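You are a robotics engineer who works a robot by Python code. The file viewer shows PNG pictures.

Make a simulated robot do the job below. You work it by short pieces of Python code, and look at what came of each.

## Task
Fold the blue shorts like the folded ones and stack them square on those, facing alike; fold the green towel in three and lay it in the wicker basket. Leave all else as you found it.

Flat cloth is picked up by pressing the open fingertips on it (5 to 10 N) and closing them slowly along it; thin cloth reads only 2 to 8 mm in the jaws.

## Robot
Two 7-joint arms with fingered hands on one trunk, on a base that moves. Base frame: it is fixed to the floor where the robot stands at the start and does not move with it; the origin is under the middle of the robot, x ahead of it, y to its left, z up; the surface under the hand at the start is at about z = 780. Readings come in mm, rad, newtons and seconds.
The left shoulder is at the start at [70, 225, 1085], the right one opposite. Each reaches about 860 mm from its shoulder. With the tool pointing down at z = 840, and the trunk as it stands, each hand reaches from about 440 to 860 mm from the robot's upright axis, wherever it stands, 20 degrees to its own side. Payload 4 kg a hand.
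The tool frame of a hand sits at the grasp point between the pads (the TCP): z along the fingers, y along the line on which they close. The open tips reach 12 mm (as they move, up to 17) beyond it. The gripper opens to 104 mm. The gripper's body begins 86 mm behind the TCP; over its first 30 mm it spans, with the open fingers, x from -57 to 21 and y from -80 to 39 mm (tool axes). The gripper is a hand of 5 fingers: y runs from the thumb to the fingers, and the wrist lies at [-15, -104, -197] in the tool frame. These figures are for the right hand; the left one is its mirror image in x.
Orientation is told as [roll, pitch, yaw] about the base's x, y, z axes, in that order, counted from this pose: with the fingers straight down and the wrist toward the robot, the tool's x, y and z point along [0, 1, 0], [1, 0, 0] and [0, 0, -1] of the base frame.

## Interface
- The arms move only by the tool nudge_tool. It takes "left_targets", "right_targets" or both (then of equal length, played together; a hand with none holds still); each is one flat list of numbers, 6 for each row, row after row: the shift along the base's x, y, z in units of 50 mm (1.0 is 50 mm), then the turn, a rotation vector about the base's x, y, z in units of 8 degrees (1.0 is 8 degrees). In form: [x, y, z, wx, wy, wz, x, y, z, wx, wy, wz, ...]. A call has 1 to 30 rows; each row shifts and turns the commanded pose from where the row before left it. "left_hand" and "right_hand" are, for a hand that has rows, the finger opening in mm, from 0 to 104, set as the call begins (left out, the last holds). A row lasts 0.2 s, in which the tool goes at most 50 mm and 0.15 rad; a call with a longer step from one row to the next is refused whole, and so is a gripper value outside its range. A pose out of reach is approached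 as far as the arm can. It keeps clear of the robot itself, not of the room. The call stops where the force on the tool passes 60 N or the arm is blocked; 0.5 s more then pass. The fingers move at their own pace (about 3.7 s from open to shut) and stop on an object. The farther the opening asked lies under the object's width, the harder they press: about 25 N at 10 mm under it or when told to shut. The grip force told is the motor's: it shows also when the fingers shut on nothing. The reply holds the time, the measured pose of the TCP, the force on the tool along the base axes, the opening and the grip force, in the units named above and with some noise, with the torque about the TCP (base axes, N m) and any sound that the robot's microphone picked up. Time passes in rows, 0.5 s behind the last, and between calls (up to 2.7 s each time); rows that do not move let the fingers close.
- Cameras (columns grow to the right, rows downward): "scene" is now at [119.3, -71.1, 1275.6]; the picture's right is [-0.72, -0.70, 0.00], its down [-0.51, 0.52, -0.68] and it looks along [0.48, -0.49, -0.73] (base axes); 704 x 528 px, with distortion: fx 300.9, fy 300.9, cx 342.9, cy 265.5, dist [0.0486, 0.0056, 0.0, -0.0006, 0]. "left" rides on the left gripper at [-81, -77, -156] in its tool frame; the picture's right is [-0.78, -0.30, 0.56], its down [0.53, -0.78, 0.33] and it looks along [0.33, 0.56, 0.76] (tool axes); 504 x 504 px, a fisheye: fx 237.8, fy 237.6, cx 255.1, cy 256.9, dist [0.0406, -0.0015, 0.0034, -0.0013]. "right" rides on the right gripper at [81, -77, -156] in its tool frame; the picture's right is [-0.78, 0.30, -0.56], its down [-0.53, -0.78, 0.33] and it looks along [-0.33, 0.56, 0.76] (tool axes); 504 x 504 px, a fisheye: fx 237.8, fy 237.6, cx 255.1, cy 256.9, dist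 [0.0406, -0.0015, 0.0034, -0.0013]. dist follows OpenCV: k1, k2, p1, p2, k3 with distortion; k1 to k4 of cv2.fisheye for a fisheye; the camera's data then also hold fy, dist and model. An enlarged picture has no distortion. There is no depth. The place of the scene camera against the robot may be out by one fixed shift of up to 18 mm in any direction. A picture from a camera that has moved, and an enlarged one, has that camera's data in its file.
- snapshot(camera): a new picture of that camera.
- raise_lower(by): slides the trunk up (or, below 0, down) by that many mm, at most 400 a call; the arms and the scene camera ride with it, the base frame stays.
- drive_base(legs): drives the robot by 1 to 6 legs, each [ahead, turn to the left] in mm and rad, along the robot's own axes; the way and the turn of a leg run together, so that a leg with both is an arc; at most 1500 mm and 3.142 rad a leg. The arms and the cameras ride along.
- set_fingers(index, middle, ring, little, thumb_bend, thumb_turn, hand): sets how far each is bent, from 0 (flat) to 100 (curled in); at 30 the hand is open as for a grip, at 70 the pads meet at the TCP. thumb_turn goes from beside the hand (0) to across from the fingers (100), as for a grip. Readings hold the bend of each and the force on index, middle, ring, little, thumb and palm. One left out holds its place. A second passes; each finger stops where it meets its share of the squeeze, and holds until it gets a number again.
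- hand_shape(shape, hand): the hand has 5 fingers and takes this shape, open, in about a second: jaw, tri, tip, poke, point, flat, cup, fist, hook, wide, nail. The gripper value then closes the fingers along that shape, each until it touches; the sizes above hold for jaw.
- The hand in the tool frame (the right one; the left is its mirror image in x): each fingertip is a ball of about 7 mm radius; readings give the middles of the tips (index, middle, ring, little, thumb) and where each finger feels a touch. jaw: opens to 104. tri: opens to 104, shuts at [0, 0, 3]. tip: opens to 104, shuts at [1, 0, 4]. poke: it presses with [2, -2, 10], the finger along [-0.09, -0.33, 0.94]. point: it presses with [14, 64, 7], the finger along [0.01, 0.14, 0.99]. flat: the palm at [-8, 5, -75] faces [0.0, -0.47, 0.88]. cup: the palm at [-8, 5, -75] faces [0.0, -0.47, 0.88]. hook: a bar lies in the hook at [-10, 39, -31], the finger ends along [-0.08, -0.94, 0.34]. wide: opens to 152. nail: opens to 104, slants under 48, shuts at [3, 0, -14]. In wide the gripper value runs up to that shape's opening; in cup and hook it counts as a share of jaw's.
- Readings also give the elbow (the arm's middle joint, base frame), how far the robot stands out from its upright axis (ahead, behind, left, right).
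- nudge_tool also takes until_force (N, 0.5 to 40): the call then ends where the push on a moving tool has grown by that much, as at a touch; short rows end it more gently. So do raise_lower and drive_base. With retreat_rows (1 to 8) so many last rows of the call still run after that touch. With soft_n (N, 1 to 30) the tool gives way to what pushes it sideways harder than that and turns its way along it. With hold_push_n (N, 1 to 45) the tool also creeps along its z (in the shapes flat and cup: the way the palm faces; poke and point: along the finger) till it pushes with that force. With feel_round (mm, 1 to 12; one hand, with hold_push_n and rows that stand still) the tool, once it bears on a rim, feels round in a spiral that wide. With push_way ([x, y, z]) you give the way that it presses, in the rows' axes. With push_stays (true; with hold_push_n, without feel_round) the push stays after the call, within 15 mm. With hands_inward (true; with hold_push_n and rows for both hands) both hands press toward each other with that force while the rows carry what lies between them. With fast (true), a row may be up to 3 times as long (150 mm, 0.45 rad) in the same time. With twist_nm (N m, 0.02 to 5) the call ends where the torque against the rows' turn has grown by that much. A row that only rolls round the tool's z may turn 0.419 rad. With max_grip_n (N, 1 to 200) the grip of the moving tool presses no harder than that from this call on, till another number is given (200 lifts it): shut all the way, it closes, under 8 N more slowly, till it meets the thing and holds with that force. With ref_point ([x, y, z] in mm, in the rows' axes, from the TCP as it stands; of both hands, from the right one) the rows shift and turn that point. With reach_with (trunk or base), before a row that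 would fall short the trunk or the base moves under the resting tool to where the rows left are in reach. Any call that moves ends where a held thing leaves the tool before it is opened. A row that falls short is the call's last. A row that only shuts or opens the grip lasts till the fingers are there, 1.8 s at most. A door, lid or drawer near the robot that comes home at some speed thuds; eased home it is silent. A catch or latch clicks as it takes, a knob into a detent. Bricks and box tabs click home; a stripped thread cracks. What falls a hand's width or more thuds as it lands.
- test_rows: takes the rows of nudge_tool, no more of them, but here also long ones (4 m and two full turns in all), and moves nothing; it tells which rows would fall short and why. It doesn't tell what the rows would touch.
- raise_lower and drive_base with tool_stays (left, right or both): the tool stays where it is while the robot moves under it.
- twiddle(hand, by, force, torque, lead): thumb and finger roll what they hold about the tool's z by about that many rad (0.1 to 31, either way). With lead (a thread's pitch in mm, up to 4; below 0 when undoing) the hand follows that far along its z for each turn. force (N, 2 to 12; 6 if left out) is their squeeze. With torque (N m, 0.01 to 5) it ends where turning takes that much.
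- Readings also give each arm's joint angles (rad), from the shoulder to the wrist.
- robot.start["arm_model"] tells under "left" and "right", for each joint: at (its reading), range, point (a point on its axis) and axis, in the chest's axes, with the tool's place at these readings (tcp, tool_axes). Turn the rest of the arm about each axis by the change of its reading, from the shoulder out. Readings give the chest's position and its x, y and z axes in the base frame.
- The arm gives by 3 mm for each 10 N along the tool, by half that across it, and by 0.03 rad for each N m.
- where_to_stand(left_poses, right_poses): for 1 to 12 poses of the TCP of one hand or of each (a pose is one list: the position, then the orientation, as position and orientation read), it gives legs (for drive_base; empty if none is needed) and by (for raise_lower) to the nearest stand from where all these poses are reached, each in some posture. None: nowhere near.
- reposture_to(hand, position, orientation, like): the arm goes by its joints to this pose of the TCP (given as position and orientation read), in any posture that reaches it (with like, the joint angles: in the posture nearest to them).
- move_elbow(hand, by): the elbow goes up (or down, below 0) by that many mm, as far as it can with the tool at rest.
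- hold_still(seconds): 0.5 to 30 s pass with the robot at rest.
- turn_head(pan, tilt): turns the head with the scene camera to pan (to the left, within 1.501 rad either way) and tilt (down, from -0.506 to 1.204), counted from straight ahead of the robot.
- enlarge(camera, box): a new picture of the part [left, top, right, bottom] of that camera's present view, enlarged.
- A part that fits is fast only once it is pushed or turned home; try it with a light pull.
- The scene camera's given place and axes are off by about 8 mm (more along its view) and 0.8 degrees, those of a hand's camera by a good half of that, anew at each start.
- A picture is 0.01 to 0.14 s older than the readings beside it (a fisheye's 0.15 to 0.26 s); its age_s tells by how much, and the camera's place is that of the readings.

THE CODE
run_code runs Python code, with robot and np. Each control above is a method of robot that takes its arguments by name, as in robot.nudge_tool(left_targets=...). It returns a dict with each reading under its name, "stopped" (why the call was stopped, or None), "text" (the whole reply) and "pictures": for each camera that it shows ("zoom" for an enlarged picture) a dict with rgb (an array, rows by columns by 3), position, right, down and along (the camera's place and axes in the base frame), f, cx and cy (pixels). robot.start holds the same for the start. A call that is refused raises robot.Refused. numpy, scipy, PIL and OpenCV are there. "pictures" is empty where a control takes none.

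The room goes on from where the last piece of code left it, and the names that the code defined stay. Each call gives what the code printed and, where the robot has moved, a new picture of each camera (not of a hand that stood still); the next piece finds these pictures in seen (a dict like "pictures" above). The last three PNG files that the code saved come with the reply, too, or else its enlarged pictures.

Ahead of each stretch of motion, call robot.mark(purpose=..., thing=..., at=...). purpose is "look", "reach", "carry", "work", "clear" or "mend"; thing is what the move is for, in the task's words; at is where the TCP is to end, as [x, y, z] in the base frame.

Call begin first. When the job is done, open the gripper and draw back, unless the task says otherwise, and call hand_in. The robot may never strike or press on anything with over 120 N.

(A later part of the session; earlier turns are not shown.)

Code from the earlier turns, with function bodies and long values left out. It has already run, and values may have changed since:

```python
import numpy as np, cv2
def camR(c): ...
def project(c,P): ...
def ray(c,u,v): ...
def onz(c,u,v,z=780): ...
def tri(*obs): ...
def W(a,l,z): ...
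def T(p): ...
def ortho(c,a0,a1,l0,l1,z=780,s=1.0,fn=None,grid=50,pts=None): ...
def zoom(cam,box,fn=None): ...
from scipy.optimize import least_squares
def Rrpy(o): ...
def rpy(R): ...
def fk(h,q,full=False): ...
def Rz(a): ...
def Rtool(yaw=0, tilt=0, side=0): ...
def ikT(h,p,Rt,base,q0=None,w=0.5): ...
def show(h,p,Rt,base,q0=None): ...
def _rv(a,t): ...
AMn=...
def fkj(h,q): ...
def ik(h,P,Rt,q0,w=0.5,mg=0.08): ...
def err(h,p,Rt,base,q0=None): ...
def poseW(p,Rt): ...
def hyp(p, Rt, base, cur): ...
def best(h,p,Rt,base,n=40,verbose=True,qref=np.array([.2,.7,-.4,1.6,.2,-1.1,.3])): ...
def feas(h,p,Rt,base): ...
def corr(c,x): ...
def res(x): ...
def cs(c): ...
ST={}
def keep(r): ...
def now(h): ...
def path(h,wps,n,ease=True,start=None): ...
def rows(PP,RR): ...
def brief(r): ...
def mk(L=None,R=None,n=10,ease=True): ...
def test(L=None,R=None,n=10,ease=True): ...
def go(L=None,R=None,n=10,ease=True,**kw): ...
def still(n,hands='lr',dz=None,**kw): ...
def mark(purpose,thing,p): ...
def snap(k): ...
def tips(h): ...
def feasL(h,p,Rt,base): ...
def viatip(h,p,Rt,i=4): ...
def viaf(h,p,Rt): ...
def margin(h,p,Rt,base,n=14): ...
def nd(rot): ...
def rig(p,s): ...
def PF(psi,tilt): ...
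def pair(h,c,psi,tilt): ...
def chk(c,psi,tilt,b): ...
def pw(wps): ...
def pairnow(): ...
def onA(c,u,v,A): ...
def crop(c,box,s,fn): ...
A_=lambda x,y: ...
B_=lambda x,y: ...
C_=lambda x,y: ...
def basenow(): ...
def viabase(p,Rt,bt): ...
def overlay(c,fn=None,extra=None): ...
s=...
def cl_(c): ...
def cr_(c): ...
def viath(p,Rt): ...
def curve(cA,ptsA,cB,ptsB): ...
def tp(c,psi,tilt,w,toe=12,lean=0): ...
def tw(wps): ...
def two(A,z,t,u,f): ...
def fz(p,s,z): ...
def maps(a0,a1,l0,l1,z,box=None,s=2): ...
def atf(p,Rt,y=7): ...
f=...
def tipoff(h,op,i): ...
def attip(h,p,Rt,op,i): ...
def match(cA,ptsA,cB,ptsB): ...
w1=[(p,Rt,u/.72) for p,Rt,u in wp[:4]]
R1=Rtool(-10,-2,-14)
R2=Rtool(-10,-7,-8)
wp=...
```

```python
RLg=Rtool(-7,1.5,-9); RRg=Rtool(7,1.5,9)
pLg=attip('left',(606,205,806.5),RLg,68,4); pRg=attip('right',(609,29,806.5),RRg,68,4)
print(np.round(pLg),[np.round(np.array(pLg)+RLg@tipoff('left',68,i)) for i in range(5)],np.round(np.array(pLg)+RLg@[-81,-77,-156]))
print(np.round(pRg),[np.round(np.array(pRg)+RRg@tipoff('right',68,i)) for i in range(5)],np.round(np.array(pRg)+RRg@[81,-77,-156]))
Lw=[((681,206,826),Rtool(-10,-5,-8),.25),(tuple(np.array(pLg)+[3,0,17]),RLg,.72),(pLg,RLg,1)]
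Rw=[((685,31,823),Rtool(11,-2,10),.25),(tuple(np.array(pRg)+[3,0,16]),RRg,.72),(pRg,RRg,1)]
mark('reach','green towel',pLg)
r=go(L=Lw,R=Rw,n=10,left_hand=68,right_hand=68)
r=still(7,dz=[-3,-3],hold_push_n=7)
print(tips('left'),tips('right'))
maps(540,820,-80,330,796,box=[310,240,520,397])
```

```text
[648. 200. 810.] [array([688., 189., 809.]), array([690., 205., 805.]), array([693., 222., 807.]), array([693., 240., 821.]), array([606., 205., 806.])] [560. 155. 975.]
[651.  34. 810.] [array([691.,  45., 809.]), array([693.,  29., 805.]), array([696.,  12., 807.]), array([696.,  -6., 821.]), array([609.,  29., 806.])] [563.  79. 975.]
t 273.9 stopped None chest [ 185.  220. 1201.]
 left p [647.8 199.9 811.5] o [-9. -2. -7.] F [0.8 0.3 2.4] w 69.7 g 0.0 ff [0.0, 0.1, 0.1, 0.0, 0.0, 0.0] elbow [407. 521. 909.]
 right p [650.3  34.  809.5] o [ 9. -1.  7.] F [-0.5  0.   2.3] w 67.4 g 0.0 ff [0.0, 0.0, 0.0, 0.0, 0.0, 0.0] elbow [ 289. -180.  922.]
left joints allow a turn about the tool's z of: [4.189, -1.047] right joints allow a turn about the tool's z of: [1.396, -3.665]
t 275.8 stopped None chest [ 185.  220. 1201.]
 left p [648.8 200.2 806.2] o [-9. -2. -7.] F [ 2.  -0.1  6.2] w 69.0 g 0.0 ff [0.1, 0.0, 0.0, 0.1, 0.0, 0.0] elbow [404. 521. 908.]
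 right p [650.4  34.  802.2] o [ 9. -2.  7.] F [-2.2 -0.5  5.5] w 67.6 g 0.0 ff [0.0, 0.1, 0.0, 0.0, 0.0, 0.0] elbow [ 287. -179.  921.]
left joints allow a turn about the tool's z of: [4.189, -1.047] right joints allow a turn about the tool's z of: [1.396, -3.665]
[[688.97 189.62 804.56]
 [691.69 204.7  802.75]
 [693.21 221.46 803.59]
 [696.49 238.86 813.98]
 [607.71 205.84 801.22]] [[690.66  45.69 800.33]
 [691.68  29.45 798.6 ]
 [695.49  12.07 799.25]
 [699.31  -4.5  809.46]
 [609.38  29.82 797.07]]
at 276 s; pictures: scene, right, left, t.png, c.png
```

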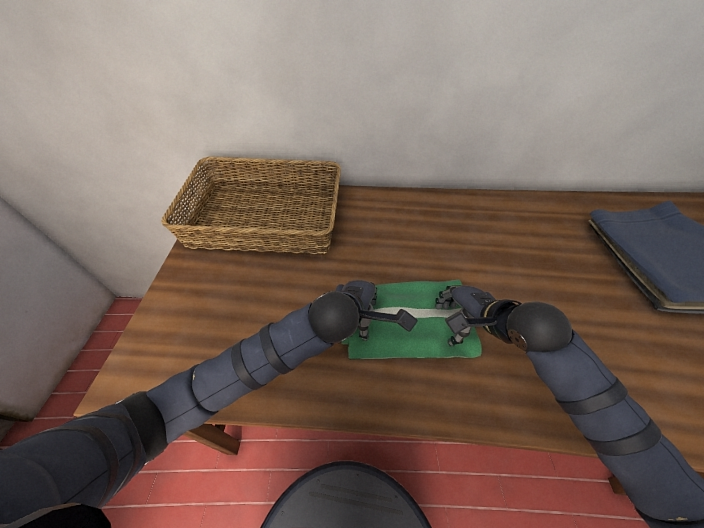

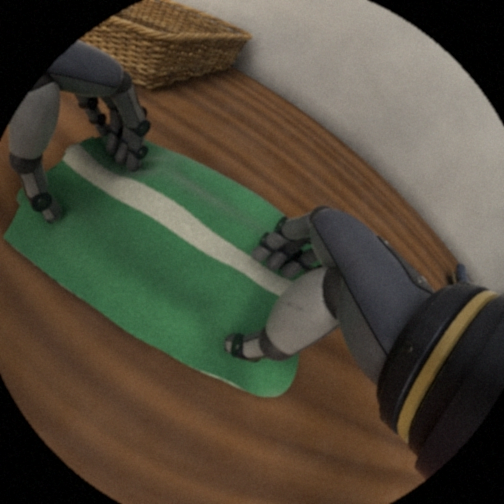

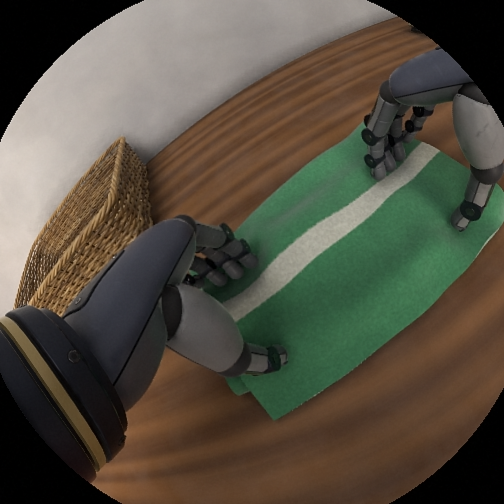

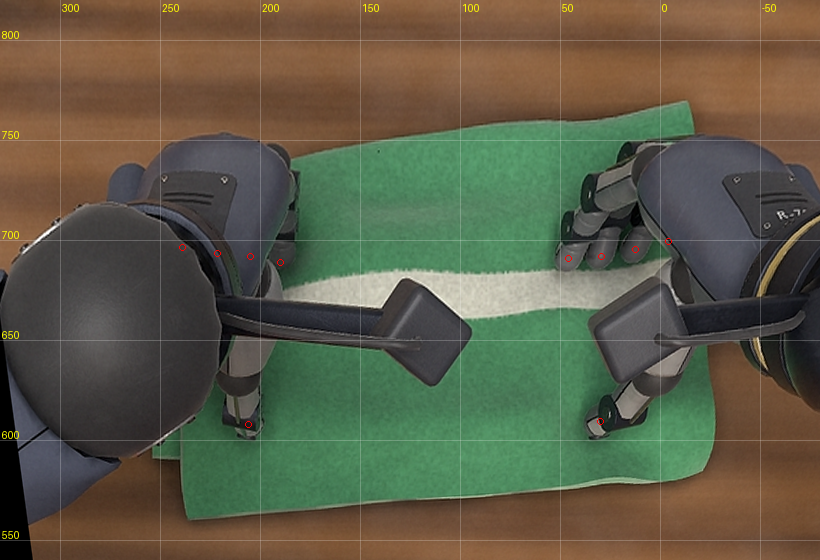

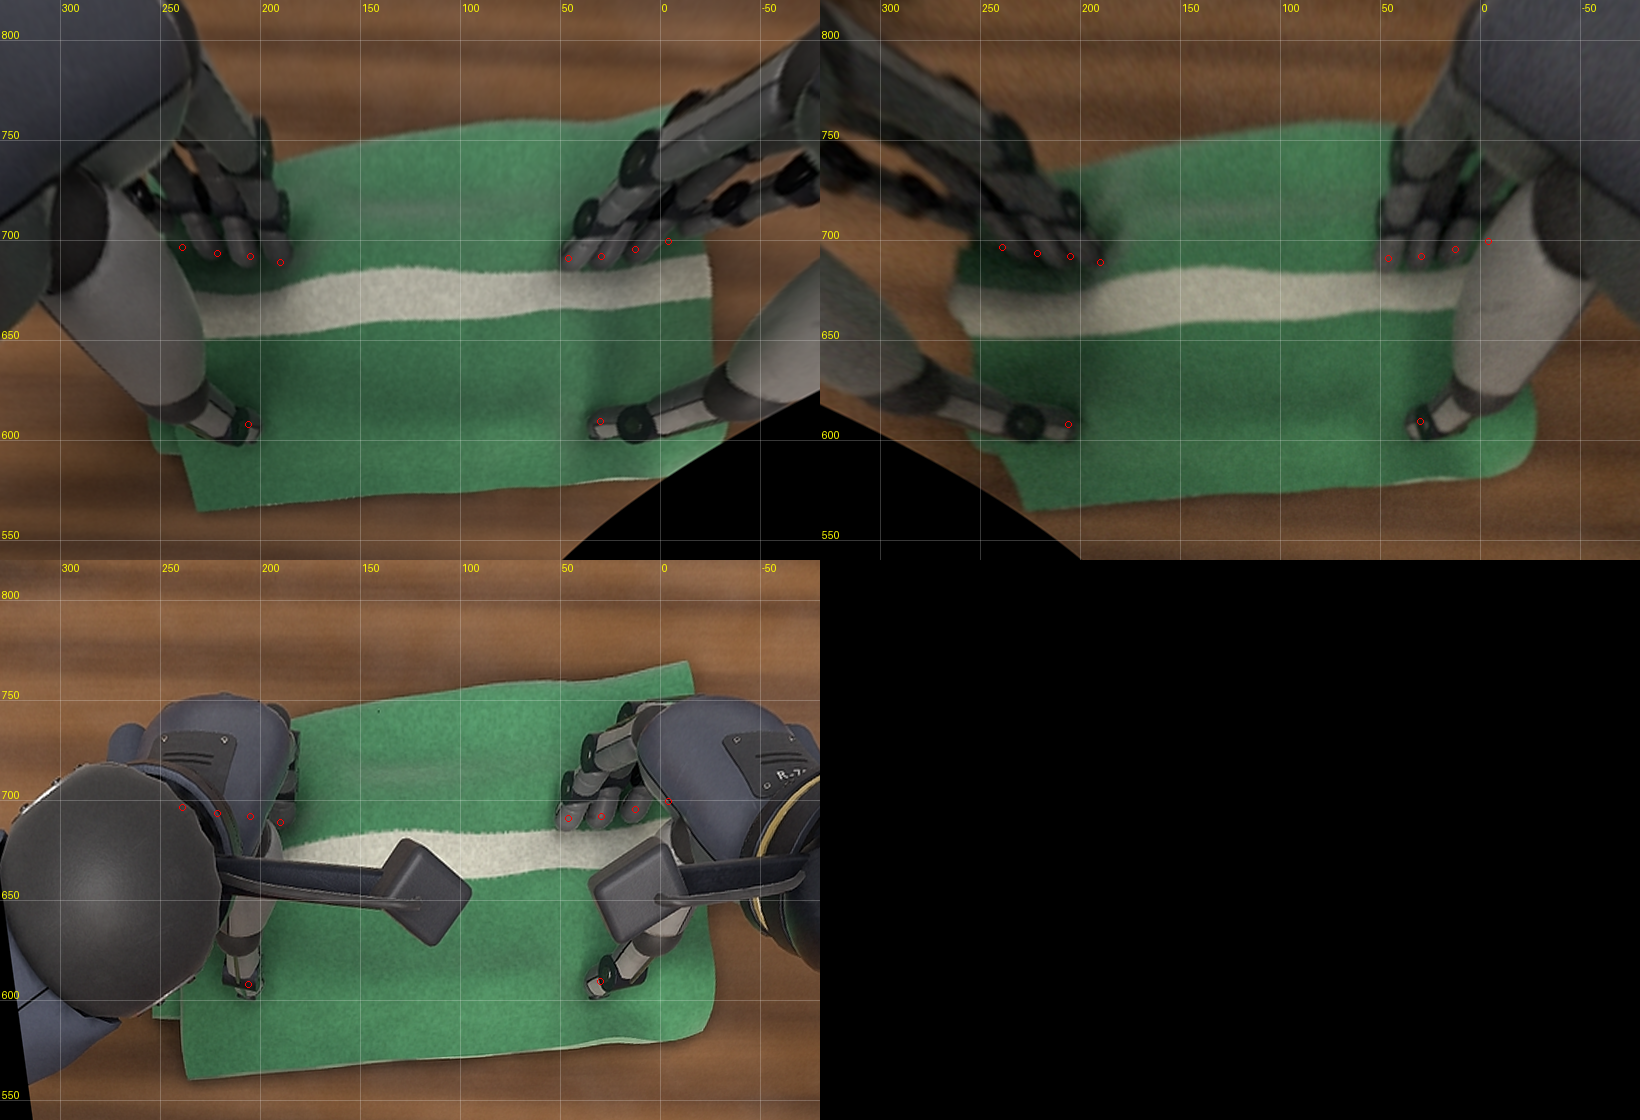

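```python
pl0,Rl0=now('left'); pr0,Rr0=now('right')
RLg2=Rtool(-7,4.5,-9)
Lw=[(tuple(pl0+[0,0,-1.5]),RLg2,2/15),(tuple(pl0+[0,0,-1.5]),RLg2,1)]
Rw=[(tuple(pr0),Rr0,2/15),(tuple(pr0),Rr0,1)]
mark('work','green towel',tuple(pl0))
r=go(L=Lw,R=Rw,n=15,ease=False,hold_push_n=7,left_hand=0,right_hand=0)
print(tips('left'),tips('right'))
z3=zoom('scene',[315,265,495,400],'z3.png')
maps(540,820,-80,330,796,box=[310,240,520,397])
```

```text
t 279.3 stopped None chest [ 184.  221. 1201.]
 left p [647.2 199.6 805.4] o [-9. -4. -7.] F [ 1.9 -1.6  6.6] w 15.6 g 16.5 ff [0.0, 0.0, 0.0, 0.0, 0.1, 0.0] elbow [398. 525. 906.]
 right p [650.   36.3 803. ] o [ 9. -2.  7.] F [-0.6  2.1  7.4] w 8.1 g 16.4 ff [0.0, 0.1, 0.1, 0.1, 0.0, 0.0] elbow [ 287. -178.  921.]
left joints allow a turn about the tool's z of: [4.189, -1.047] right joints allow a turn about the tool's z of: [1.396, -3.665]
[[660.91 191.52 802.97]
 [662.57 208.54 800.9 ]
 [662.18 225.24 800.21]
 [662.6  240.69 811.44]
 [631.91 198.16 801.94]] [[656.66  44.23 800.83]
 [658.42  27.57 797.27]
 [657.32  10.   798.8 ]
 [658.1   -6.18 808.89]
 [631.19  36.24 799.96]]
at 279 s; pictures: scene, right, left, z3.png, t.png, c.png
```

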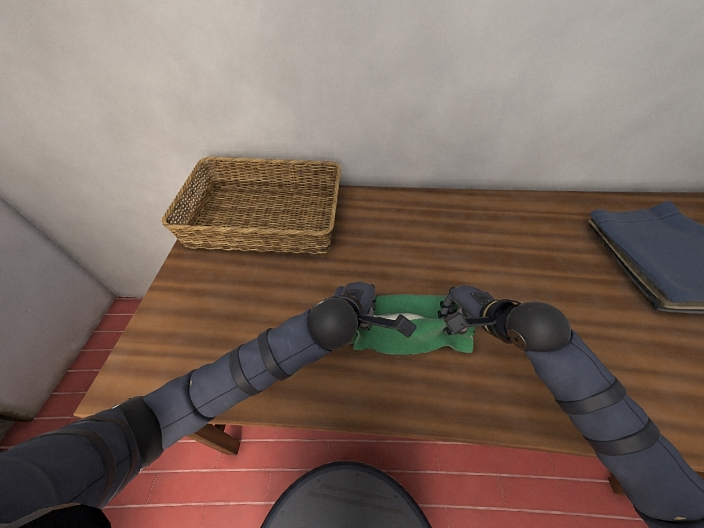

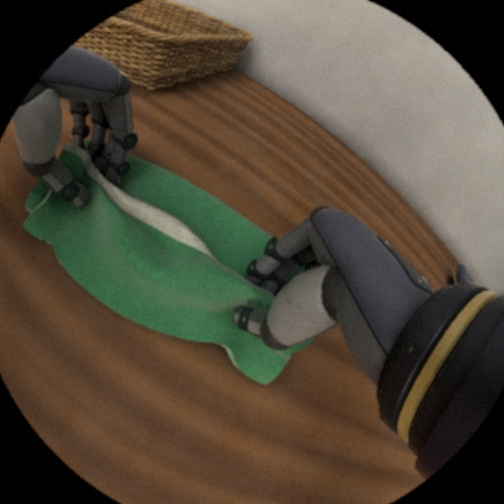

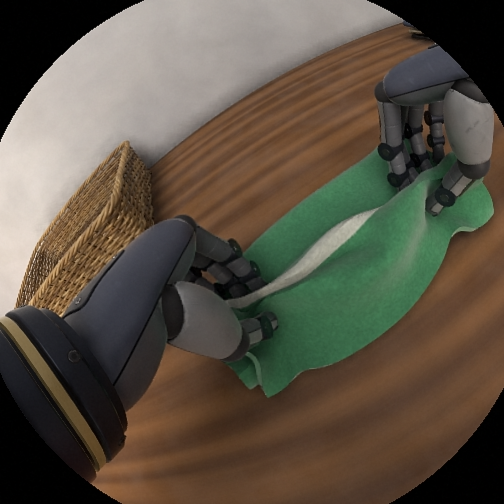

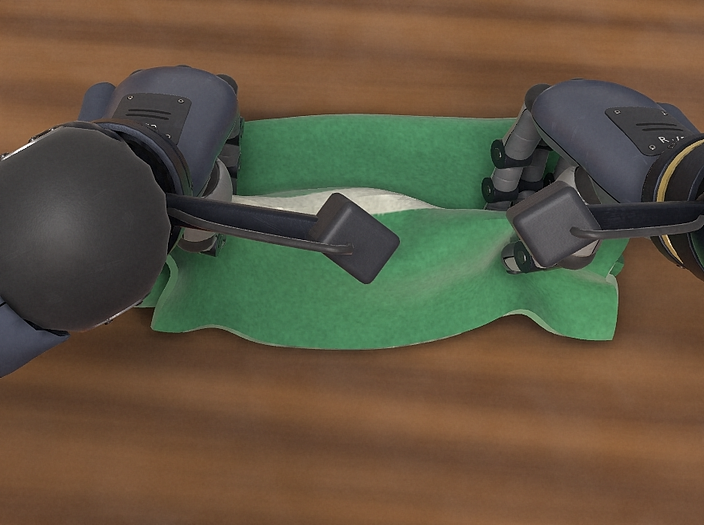

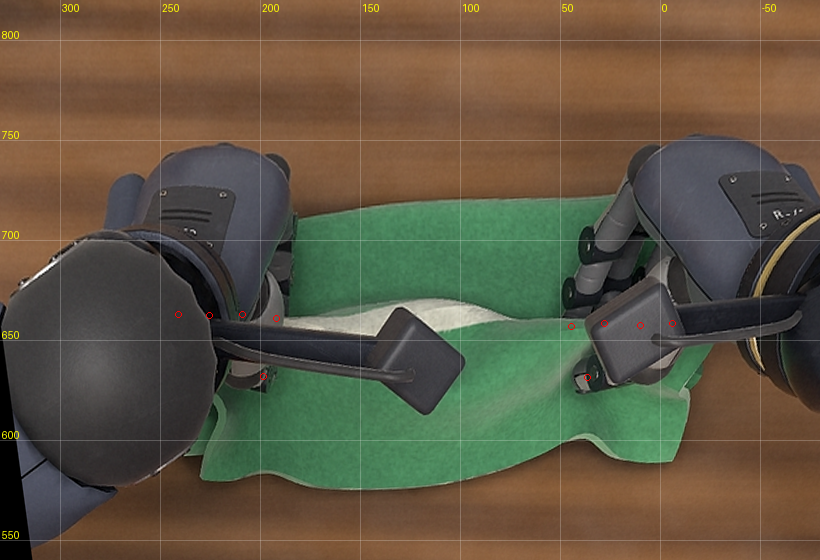

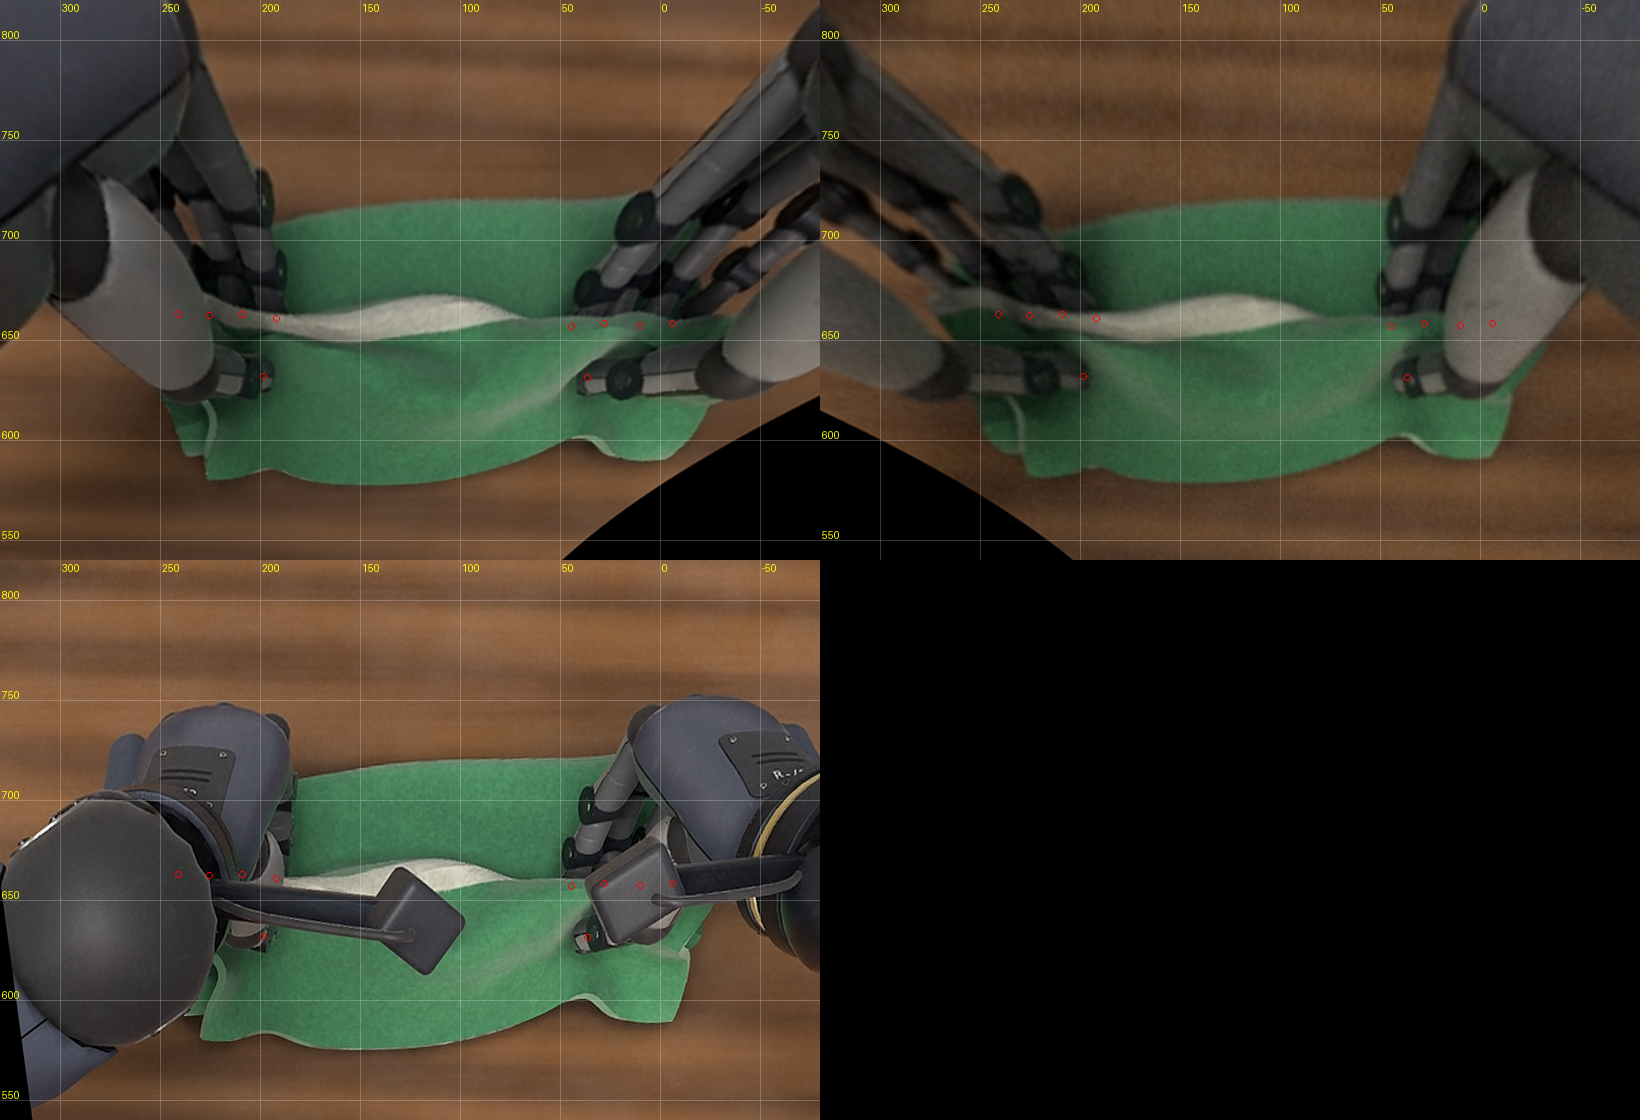

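```python
pl0,Rl0=now('left'); pr0,Rr0=now('right')
mark('carry','green towel',(660,200,865))
r=go(L=[(tuple(pl0+[2,1,20]),Rl0,.4),(tuple(pl0+[10,2,58]),Rl0,1)],R=[(tuple(pr0+[2,-1,22]),Rr0,.4),(tuple(pr0+[9,-2,60]),Rtool(7,4.5,9),1)],n=8)
z3=zoom('scene',[315,250,495,385],'z3.png')
z1=zoom('left',[170,170,500,500],'z1.png')
z2=zoom('right',[5,120,335,450],'z2.png')
```

```text
t 281.4 stopped None chest [ 185.  220. 1200.]
 left p [656.7 200.7 858.1] o [-9. -3. -7.] F [ 1.6 -2.4  0. ] w 9.7 g 15.9 ff [0.0, 0.0, 0.0, 0.1, 0.0, 0.0] elbow [422. 514. 914.]
 right p [658.6  34.2 858.6] o [ 9. -4.  7.] F [-0.8  3.2  0.2] w 1.2 g 16.5 ff [0.0, 0.0, 0.0, 0.1, 0.0, 0.1] elbow [ 305. -183.  928.]
left joints allow a turn about the tool's z of: [4.189, -0.873] right joints allow a turn about the tool's z of: [1.222, -3.84]
at 282 s; pictures: scene, right, left, z3.png, z1.png, z2.png
```

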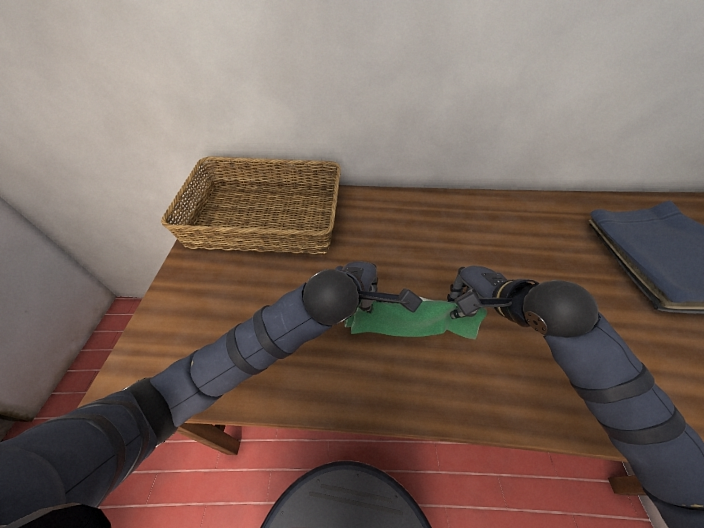

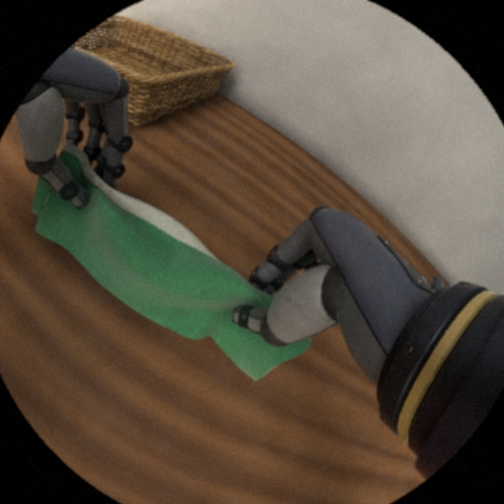

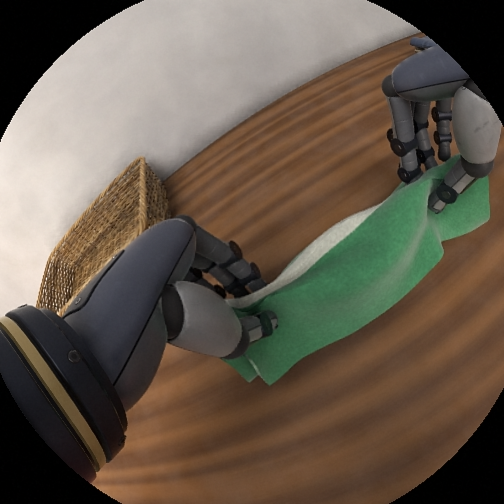

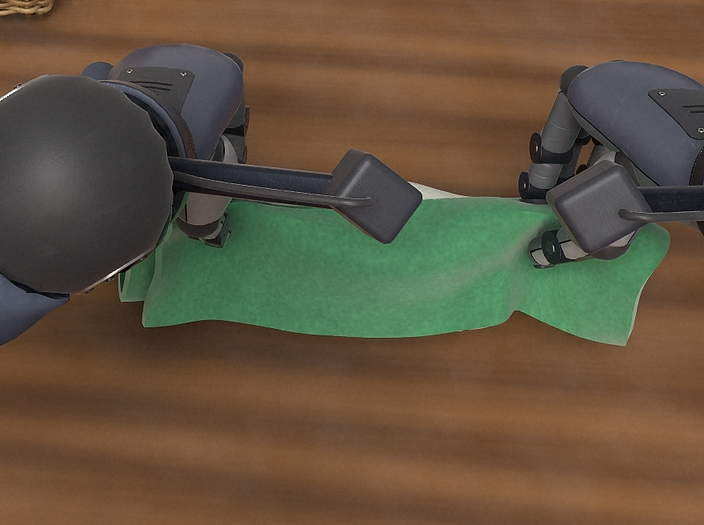

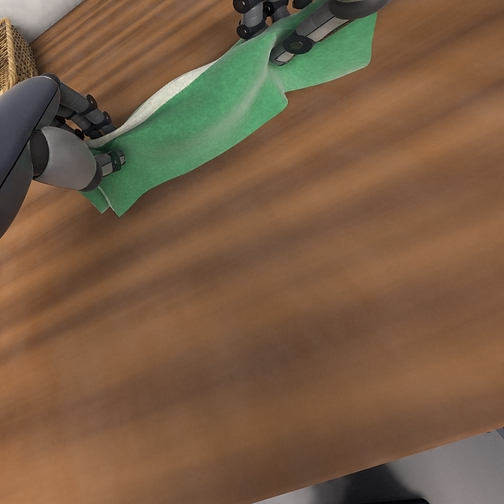

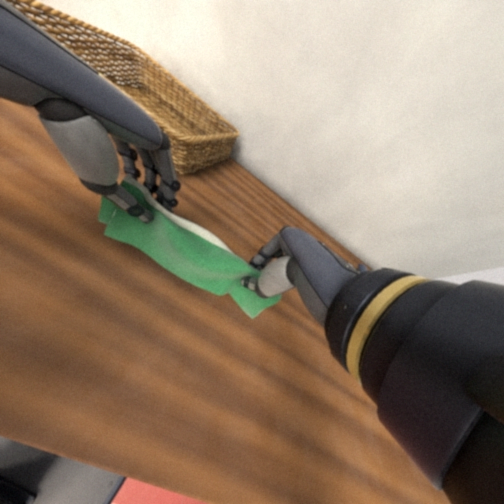

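```python
cS=cs(z3); cL=cl_(seen['left']); cR=cr_(seen['right'])
for nm,o in (('flap L corner',((cS,143,326),(cL,269,384),(cR,37,230))),('flap R corner',((cS,626,345),(cR,255,379),(cL,490,220))),('fold L',((cS,121,301),(cL,249,381),(cR,33,210))),('kink',((cS,514,311),(cR,207,337),(cL,443,255)))):
    P,e=tri(*o); print(nm,np.round(T(P)),e)
print(tips('left'),tips('right'))
def poses(a,z,tilt): return ((a,499+83,z),Rtool(-7,tilt,-9)),((a,499-83,z),Rtool(7,tilt,9))
for bs in [(262,235,22,1200),(262,235,12,1200),(262,300,10,1200),(262,300,18,1200),(262,300,10,1130),(262,350,5,1200)]:
    print(bs)
    for a,z,tl in [(1040,900,15),(995,812,4),(940,812,0)]:
        (p1,R1),(p2,R2)=poses(a,z,tl)
        q1=best('left',p1,R1,bs,n=8,verbose=False); q2=best('right',p2,R2,bs,n=8,verbose=False)
        print('  ',a,z,tl,None if q1 is None else np.round(q1,2),None if q2 is None else np.round(q2,2))
print(AMn['left']['rg'])
```

```text
flap L corner [605. 235. 816.] [0.1, 0.9, 0.9]
flap R corner [601.  -1. 839.] [1.6, 2.2, 0.8]
fold L [614. 247. 828.] [0.5, 1.0, 1.3]
kink [612.  51. 835.] [3.0, 3.4, 6.2]
[[670.39 192.65 855.54]
 [669.74 209.06 852.88]
 [669.52 226.2  854.47]
 [669.78 243.06 864.15]
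 [642.35 198.61 855.53]] [[662.95  38.03 855.7 ]
 [664.76  26.16 852.88]
 [664.41   7.72 854.84]
 [665.65  -8.76 863.71]
 [640.76  34.84 854.95]]
(262, 235, 22, 1200)
   1040 900 15 None [ 0.95  0.1  -0.62  0.95  0.04 -0.97  0.85]
   995 812 4 None [ 0.88  0.07 -0.64  0.87  0.13 -0.98  0.84]
   940 812 0 None [ 0.78  0.12 -0.66  1.12  0.14 -1.17  0.89]
(262, 235, 12, 1200)
   1040 900 15 None [ 1.11 -0.17 -0.69  0.55  0.05 -0.77  0.82]
   995 812 4 None [ 1.07 -0.23 -0.7   0.38  0.16 -0.75  0.78]
   940 812 0 [ 0.95  0.25 -0.51  0.69  0.87 -0.96 -0.27] [ 0.9  -0.12 -0.74  0.83  0.14 -1.04  0.84]
(262, 300, 10, 1200)
   1040 900 15 [ 1.12  0.09 -0.32  0.49  0.77 -0.75 -0.38] [ 1.01 -0.04 -0.68  0.81  0.13 -0.86  0.73]
   995 812 4 [ 1.06  0.07 -0.34  0.4   0.72 -0.79 -0.37] [ 0.94 -0.06 -0.71  0.72  0.21 -0.88  0.71]
   940 812 0 [ 0.87  0.26 -0.55  0.9   0.76 -0.99 -0.05] [ 0.82  0.01 -0.73  1.03  0.21 -1.1   0.78]
(262, 300, 18, 1200)
   1040 900 15 None [ 0.9   0.16 -0.62  1.06  0.12 -0.97  0.76]
   995 812 4 None [ 0.83  0.14 -0.64  0.99  0.2  -0.99  0.76]
   940 812 0 [ 1.01  0.03 -0.58  0.59  0.77 -0.91 -0.19] [ 0.73  0.19 -0.66  1.23  0.21 -1.17  0.83]
(262, 300, 10, 1130)
   1040 900 15 [ 1.17  0.15 -0.44  0.66  0.79 -0.89 -0.21] [ 1.1  -0.   -0.71  0.92  0.21 -1.01  0.72]
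   995 812 4 [ 1.06  0.16 -0.47  0.68  0.74 -0.98 -0.16] [ 1.   -0.01 -0.73  0.9   0.28 -1.07  0.73]
   940 812 0 [ 0.91  0.28 -0.5   1.05  0.72 -1.16  0.02] [ 0.91  0.05 -0.76  1.17  0.29 -1.26  0.8 ]
(262, 350, 5, 1200)
   1040 900 15 [ 1.    0.23 -0.53  0.81  0.75 -0.78 -0.04] [ 1.02 -0.04 -0.7   0.81  0.21 -0.83  0.64]
   995 812 4 [ 0.92  0.21 -0.53  0.75  0.72 -0.85 -0.05] [ 0.94 -0.06 -0.73  0.73  0.28 -0.86  0.62]
   940 812 0 [ 0.77  0.31 -0.53  1.09  0.67 -1.03  0.12] [ 0.82  0.02 -0.75  1.05  0.27 -1.08  0.7 ]
[[-1.15  2.97]
 [-0.4   2.57]
 [-2.57  2.57]
 [ 0.03  2.51]
 [-2.86  2.86]
 [-2.01  2.01]
 [-3.    3.  ]]
at 282 s; pictures: none, as the robot has not moved
```

```python
def sim(b,legs,n=20):
    a,l,h=b; h=np.radians(h); out=[]
    for d,t in legs:
        for i in range(n):
            h+=t/n/2; a+=d/n*np.cos(h); l+=d/n*np.sin(h); h+=t/n/2; out.append((a,l,h))
    return np.array(out)
b0=basenow(); print(b0)
def rel(p): 
    v=Rz(-np.radians(b0[2]))@np.array([p[0]-b0[0],p[1]-b0[1],0]); return v
pts={'Ltcp':rel(now('left')[0]),'Lel':rel([422,514]),'Rel':rel([305,-183]),'towelL':rel([610,260])}
for d1 in (0,30,60):
    f=lambda x: (sim(b0,[(d1,x[0]),(x[1],x[2])])[-1]-[262,340,np.radians(6)])*[1,1,300]
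    s=least_squares(f,[1.5,100,-1.3]); P=sim(b0,[(d1,s.x[0]),(s.x[1],s.x[2])])
    print(d1,np.round(s.x,3),'maxA',P[:,0].max().round(),{k:np.round(max(((Rz(h)@v)[:2]+[a,l] for a,l,h in P),key=lambda q:q[1])) for k,v in pts.items()})
f=lambda x: (sim(b0,[(0,x[0]),(x[1],0),(0,x[2])])[-1]-[262,340,np.radians(6)])*[1,1,300]
s=least_squares(f,[1.,100,-1.]); P=sim(b0,[(0,s.x[0]),(s.x[1],0),(0,s.x[2])])
print(np.round(s.x,3),{k:np.round(max(((Rz(h)@v)[:2]+[a,l] for a,l,h in P),key=lambda q:q[1])) for k,v in pts.items()})
```

```text
(np.float64(185.3903363782268), np.float64(220.14373299634929), np.float64(-5.26671212325805), np.float64(1200.5))
Traceback (most recent call last):
  File "code122", line 13, in <module>
    s=least_squares(f,[1.5,100,-1.3]); P=sim(b0,[(d1,s.x[0]),(s.x[1],s.x[2])])
  File "code122", line 12, in <lambda>
    f=lambda x: (sim(b0,[(d1,x[0]),(x[1],x[2])])[-1]-[262,340,np.radians(6)])*[1,1,300]
                 ~~~^^^^^^^^^^^^^^^^^^^^^^^^^^^^
  File "code122", line 2, in sim
    a,l,h=b; h=np.radians(h); out=[]
    ^^^^^
ValueError: too many values to unpack (expected 3)
at 282 s; pictures: none, as the robot has not moved
```

```python
b0=tuple(basenow()[:3])
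for d1 in (0,30,60):
    f=lambda x: (sim(b0,[(d1,x[0]),(x[1],x[2])])[-1]-[262,340,np.radians(6)])*[1,1,300]
    s=least_squares(f,[1.5,100,-1.3]); P=sim(b0,[(d1,s.x[0]),(s.x[1],s.x[2])])
    print(d1,np.round(s.x,3),'maxA',P[:,0].max().round(),{k:np.round(max(((Rz(h)@v)[:2]+[a,l] for a,l,h in P),key=lambda q:q[1])) for k,v in pts.items()})
f=lambda x: (sim(b0,[(0,x[0]),(x[1],0),(0,x[2])])[-1]-[262,340,np.radians(6)])*[1,1,300]
s=least_squares(f,[1.,100,-1.]); P=sim(b0,[(0,s.x[0]),(s.x[1],0),(0,s.x[2])])
print(np.round(s.x,3),{k:np.round(max(((Rz(h)@v)[:2]+[a,l] for a,l,h in P),key=lambda q:q[1])) for k,v in pts.items()})
for tgt in ([262,320,8],):
  f=lambda x: (sim(b0,[(0,x[0]),(x[1],0),(35,x[2])])[-1]-[tgt[0],tgt[1],np.radians(tgt[2])])*[1,1,300]
  s=least_squares(f,[1.,100,-1.]); P=sim(b0,[(0,s.x[0]),(s.x[1],0),(35,s.x[2])])
  print(np.round(s.x,3),{k:np.round(max(((Rz(h)@v)[:2]+[a,l] for a,l,h in P),key=lambda q:q[1])) for k,v in pts.items()})
```

```text
0 [  1.99 163.24  -1.79] maxA 262.0 {'Ltcp': array([257., 734.]), 'Lel': array([277., 705.]), 'Rel': array([505., 494.]), 'towelL': array([274., 702.])}
30 [  2.03 135.26  -1.83] maxA 262.0 {'Ltcp': array([260., 748.]), 'Lel': array([280., 707.]), 'Rel': array([510., 525.]), 'towelL': array([278., 712.])}
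60 [  2.06 107.28  -1.86] maxA 262.0 {'Ltcp': array([263., 761.]), 'Lel': array([282., 709.]), 'Rel': array([514., 556.]), 'towelL': array([283., 723.])}
[  1.09 142.25  -0.9 ] {'Ltcp': array([496., 750.]), 'Lel': array([257., 717.]), 'Rel': array([675., 261.]), 'towelL': array([421., 736.])}
[ 1.12 94.47 -0.89] {'Ltcp': array([455., 718.]), 'Lel': array([264., 692.]), 'Rel': array([649., 235.]), 'towelL': array([381., 702.])}
at 282 s; pictures: none, as the robot has not moved
```

```python
pl0,Rl0=now('left'); pr0,Rr0=now('right')
mark('carry','green towel',(745,470,975))
r=go(L=[((675,201,975),Rtool(-7,6,-9))],R=[((677,34,975),Rtool(7,6,9))],n=7)
r=keep(robot.drive_base(legs=[[0,1.09],[142,0],[0,-0.9]]))
brief(ST['r']); print(basenow())
```

```text
t 283.9 stopped None chest [ 185.  220. 1201.]
 left p [675.4 200.6 975.5] o [-9. -6. -7.] F [ 0.4 -4.   0.4] w 6.7 g 16.1 ff [0.0, 0.0, 0.0, 0.0, 0.0, 0.0] elbow [486. 482. 949.]
 right p [677.4  33.9 974.7] o [ 9. -6.  7.] F [-1.4  4.4  0. ] w 0.9 g 15.9 ff [0.0, 0.0, 0.1, 0.0, 0.0, 0.0] elbow [ 378. -182.  958.]
left joints allow a turn about the tool's z of: [4.189, -0.349] right joints allow a turn about the tool's z of: [0.698, -3.84]
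t 290.9 stopped None chest [ 261.  340. 1201.]
 left p [746.5 414.1 975.9] o [-9. -6.  4.] F [ 1.9 -1.9  0.2] w 5.5 g 16.0 ff [0.0, 0.1, 0.0, 0.1, 0.0, 0.0] elbow [506. 654. 949.]
 right p [780.5 248.8 975.9] o [ 9. -6. 18.] F [-0.3  1.7 -0.8] w 0.0 g 16.3 ff [0.1, 0.0, 0.0, 0.0, 0.0, 0.0] elbow [527. -20. 959.]

(np.float64(261.483516869723), np.float64(340.18675812771033), np.float64(5.537207728455136), np.float64(1200.6))
at 291 s; pictures: scene, right, left
```

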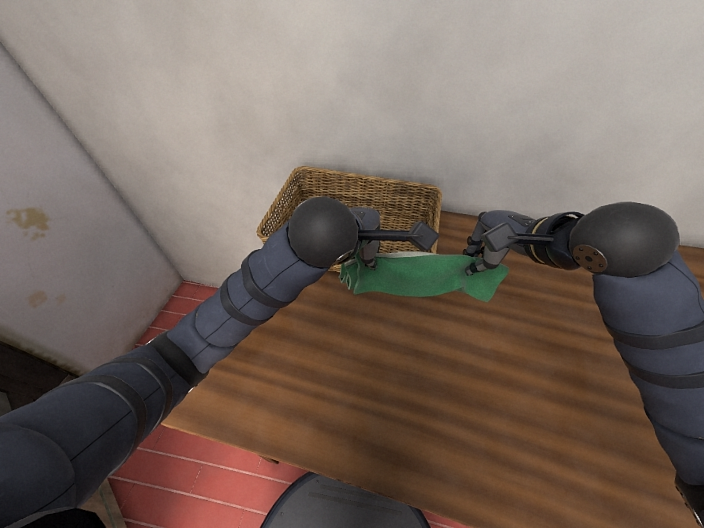

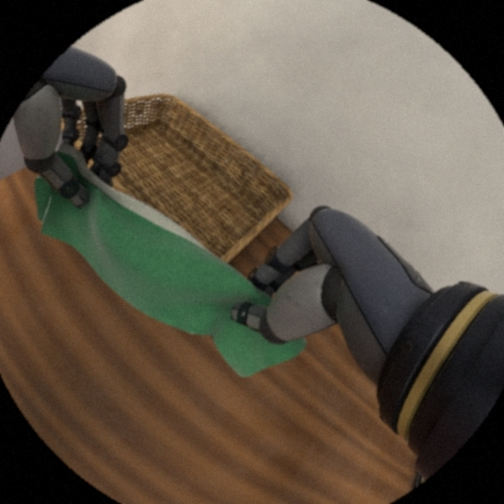

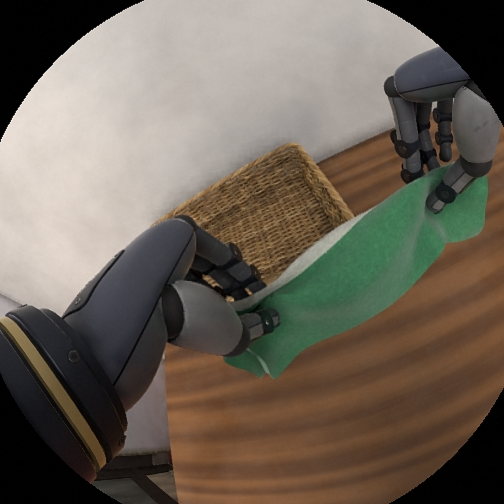

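```python
z3=zoom('scene',[300,215,530,330],'z3.png')
maps(760,1160,230,760,873,box=[230,140,470,320],s=1.5)
```

```text
at 291 s; pictures: z3.png, t.png, c.png
```

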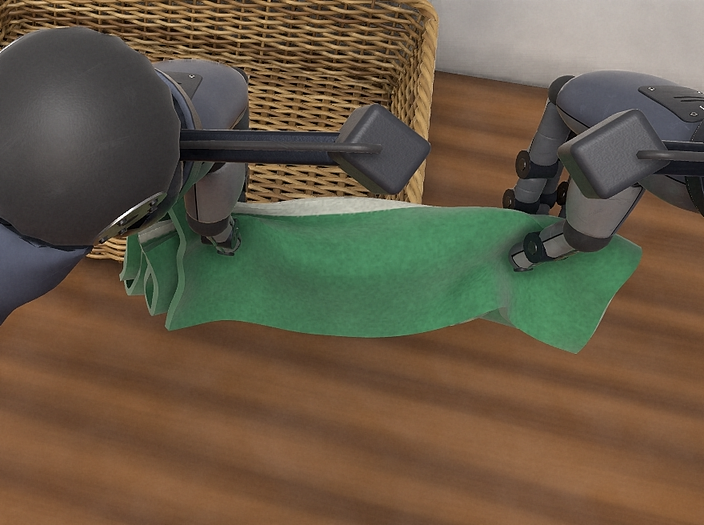

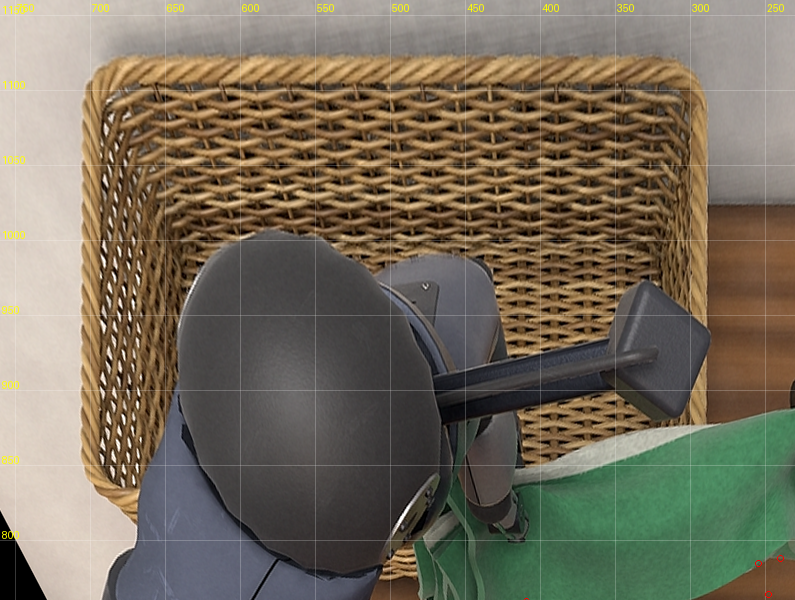

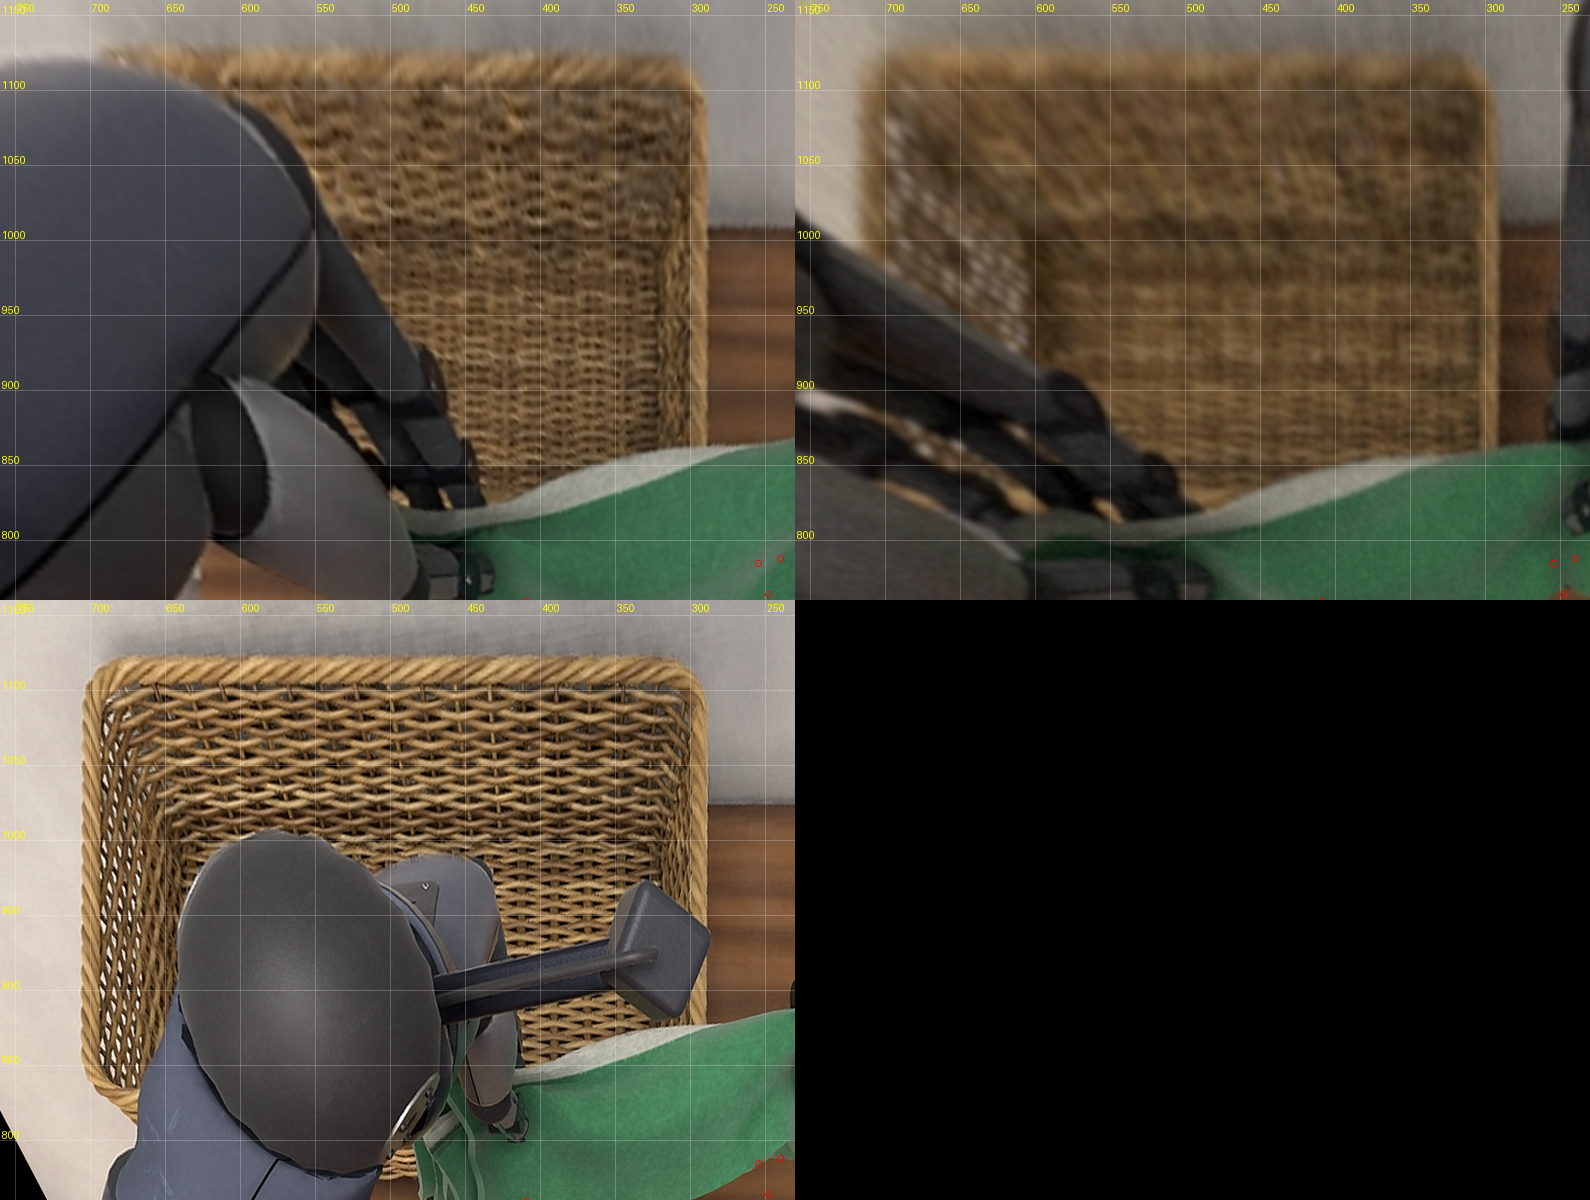

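```python
z4=zoom('scene',[325,245,385,305],'z1.png')
c3=cs(z3); pl0,Rl0=now('left'); pr0,Rr0=now('right')
e=(pl0-pr0); e/=np.linalg.norm(e); fwd=np.array([e[1],-e[0],0])
def onplane(c,u,v,off):
    p1=T(onz(c,u,v,900)); p2=T(onz(c,u,v,1000)); d=p2-p1
    t=((pl0+off*e-p1)@e)/(d@e); q=p1+t*d-pl0
    return np.round([q@fwd,q@e,q[2]])
for nm,(u,v),offs in (('flap',(168,330),(30,35,40)),('nearfold',(152,315),(42,47,52)),('farfold',(130,295),(50,55,60))):
    print(nm,[onplane(c3,u,v,o) for o in offs])
cL=cl_(seen['left']); cR=cr_(seen['right'])
for nm,o in (('flap L corner',((c3,168,330),(cL,273,377),(cR,42,232))),('flap R corner',((c3,578,352),(cR,243,376),(cL,483,233))),('fold L',((c3,152,315),(cR,38,216))),('mid edge',((c3,350,337),(cL,345,318)))):
    P,er=tri(*o); q=T(P)-pl0; print(nm,np.round([q@fwd,q@e,q[2]]),er)
print(T(c3['position']))
```

```text
flap [array([-227.,   30.,  231.]), array([-886.,   35., 1249.]), array([-1544.,    40.,  2267.])]
nearfold [array([ 121.,   42., -284.]), array([ 327.,   47., -592.]), array([ 533.,   52., -900.])]
farfold [array([-49.,  50., -12.]), array([  27.,   55., -121.]), array([ 103.,   60., -229.])]
flap L corner [-46.  29. -48.] [1.1, 0.8, 0.4]
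flap R corner [ -57. -197.  -36.] [2.1, 2.9, 1.9]
fold L [-41.  39. -39.] [2.0, 2.0]
mid edge [-42. -63. -44.] [13.3, 13.3]
[ 408.02  375.97 1379.62]
at 291 s; pictures: z1.png
```

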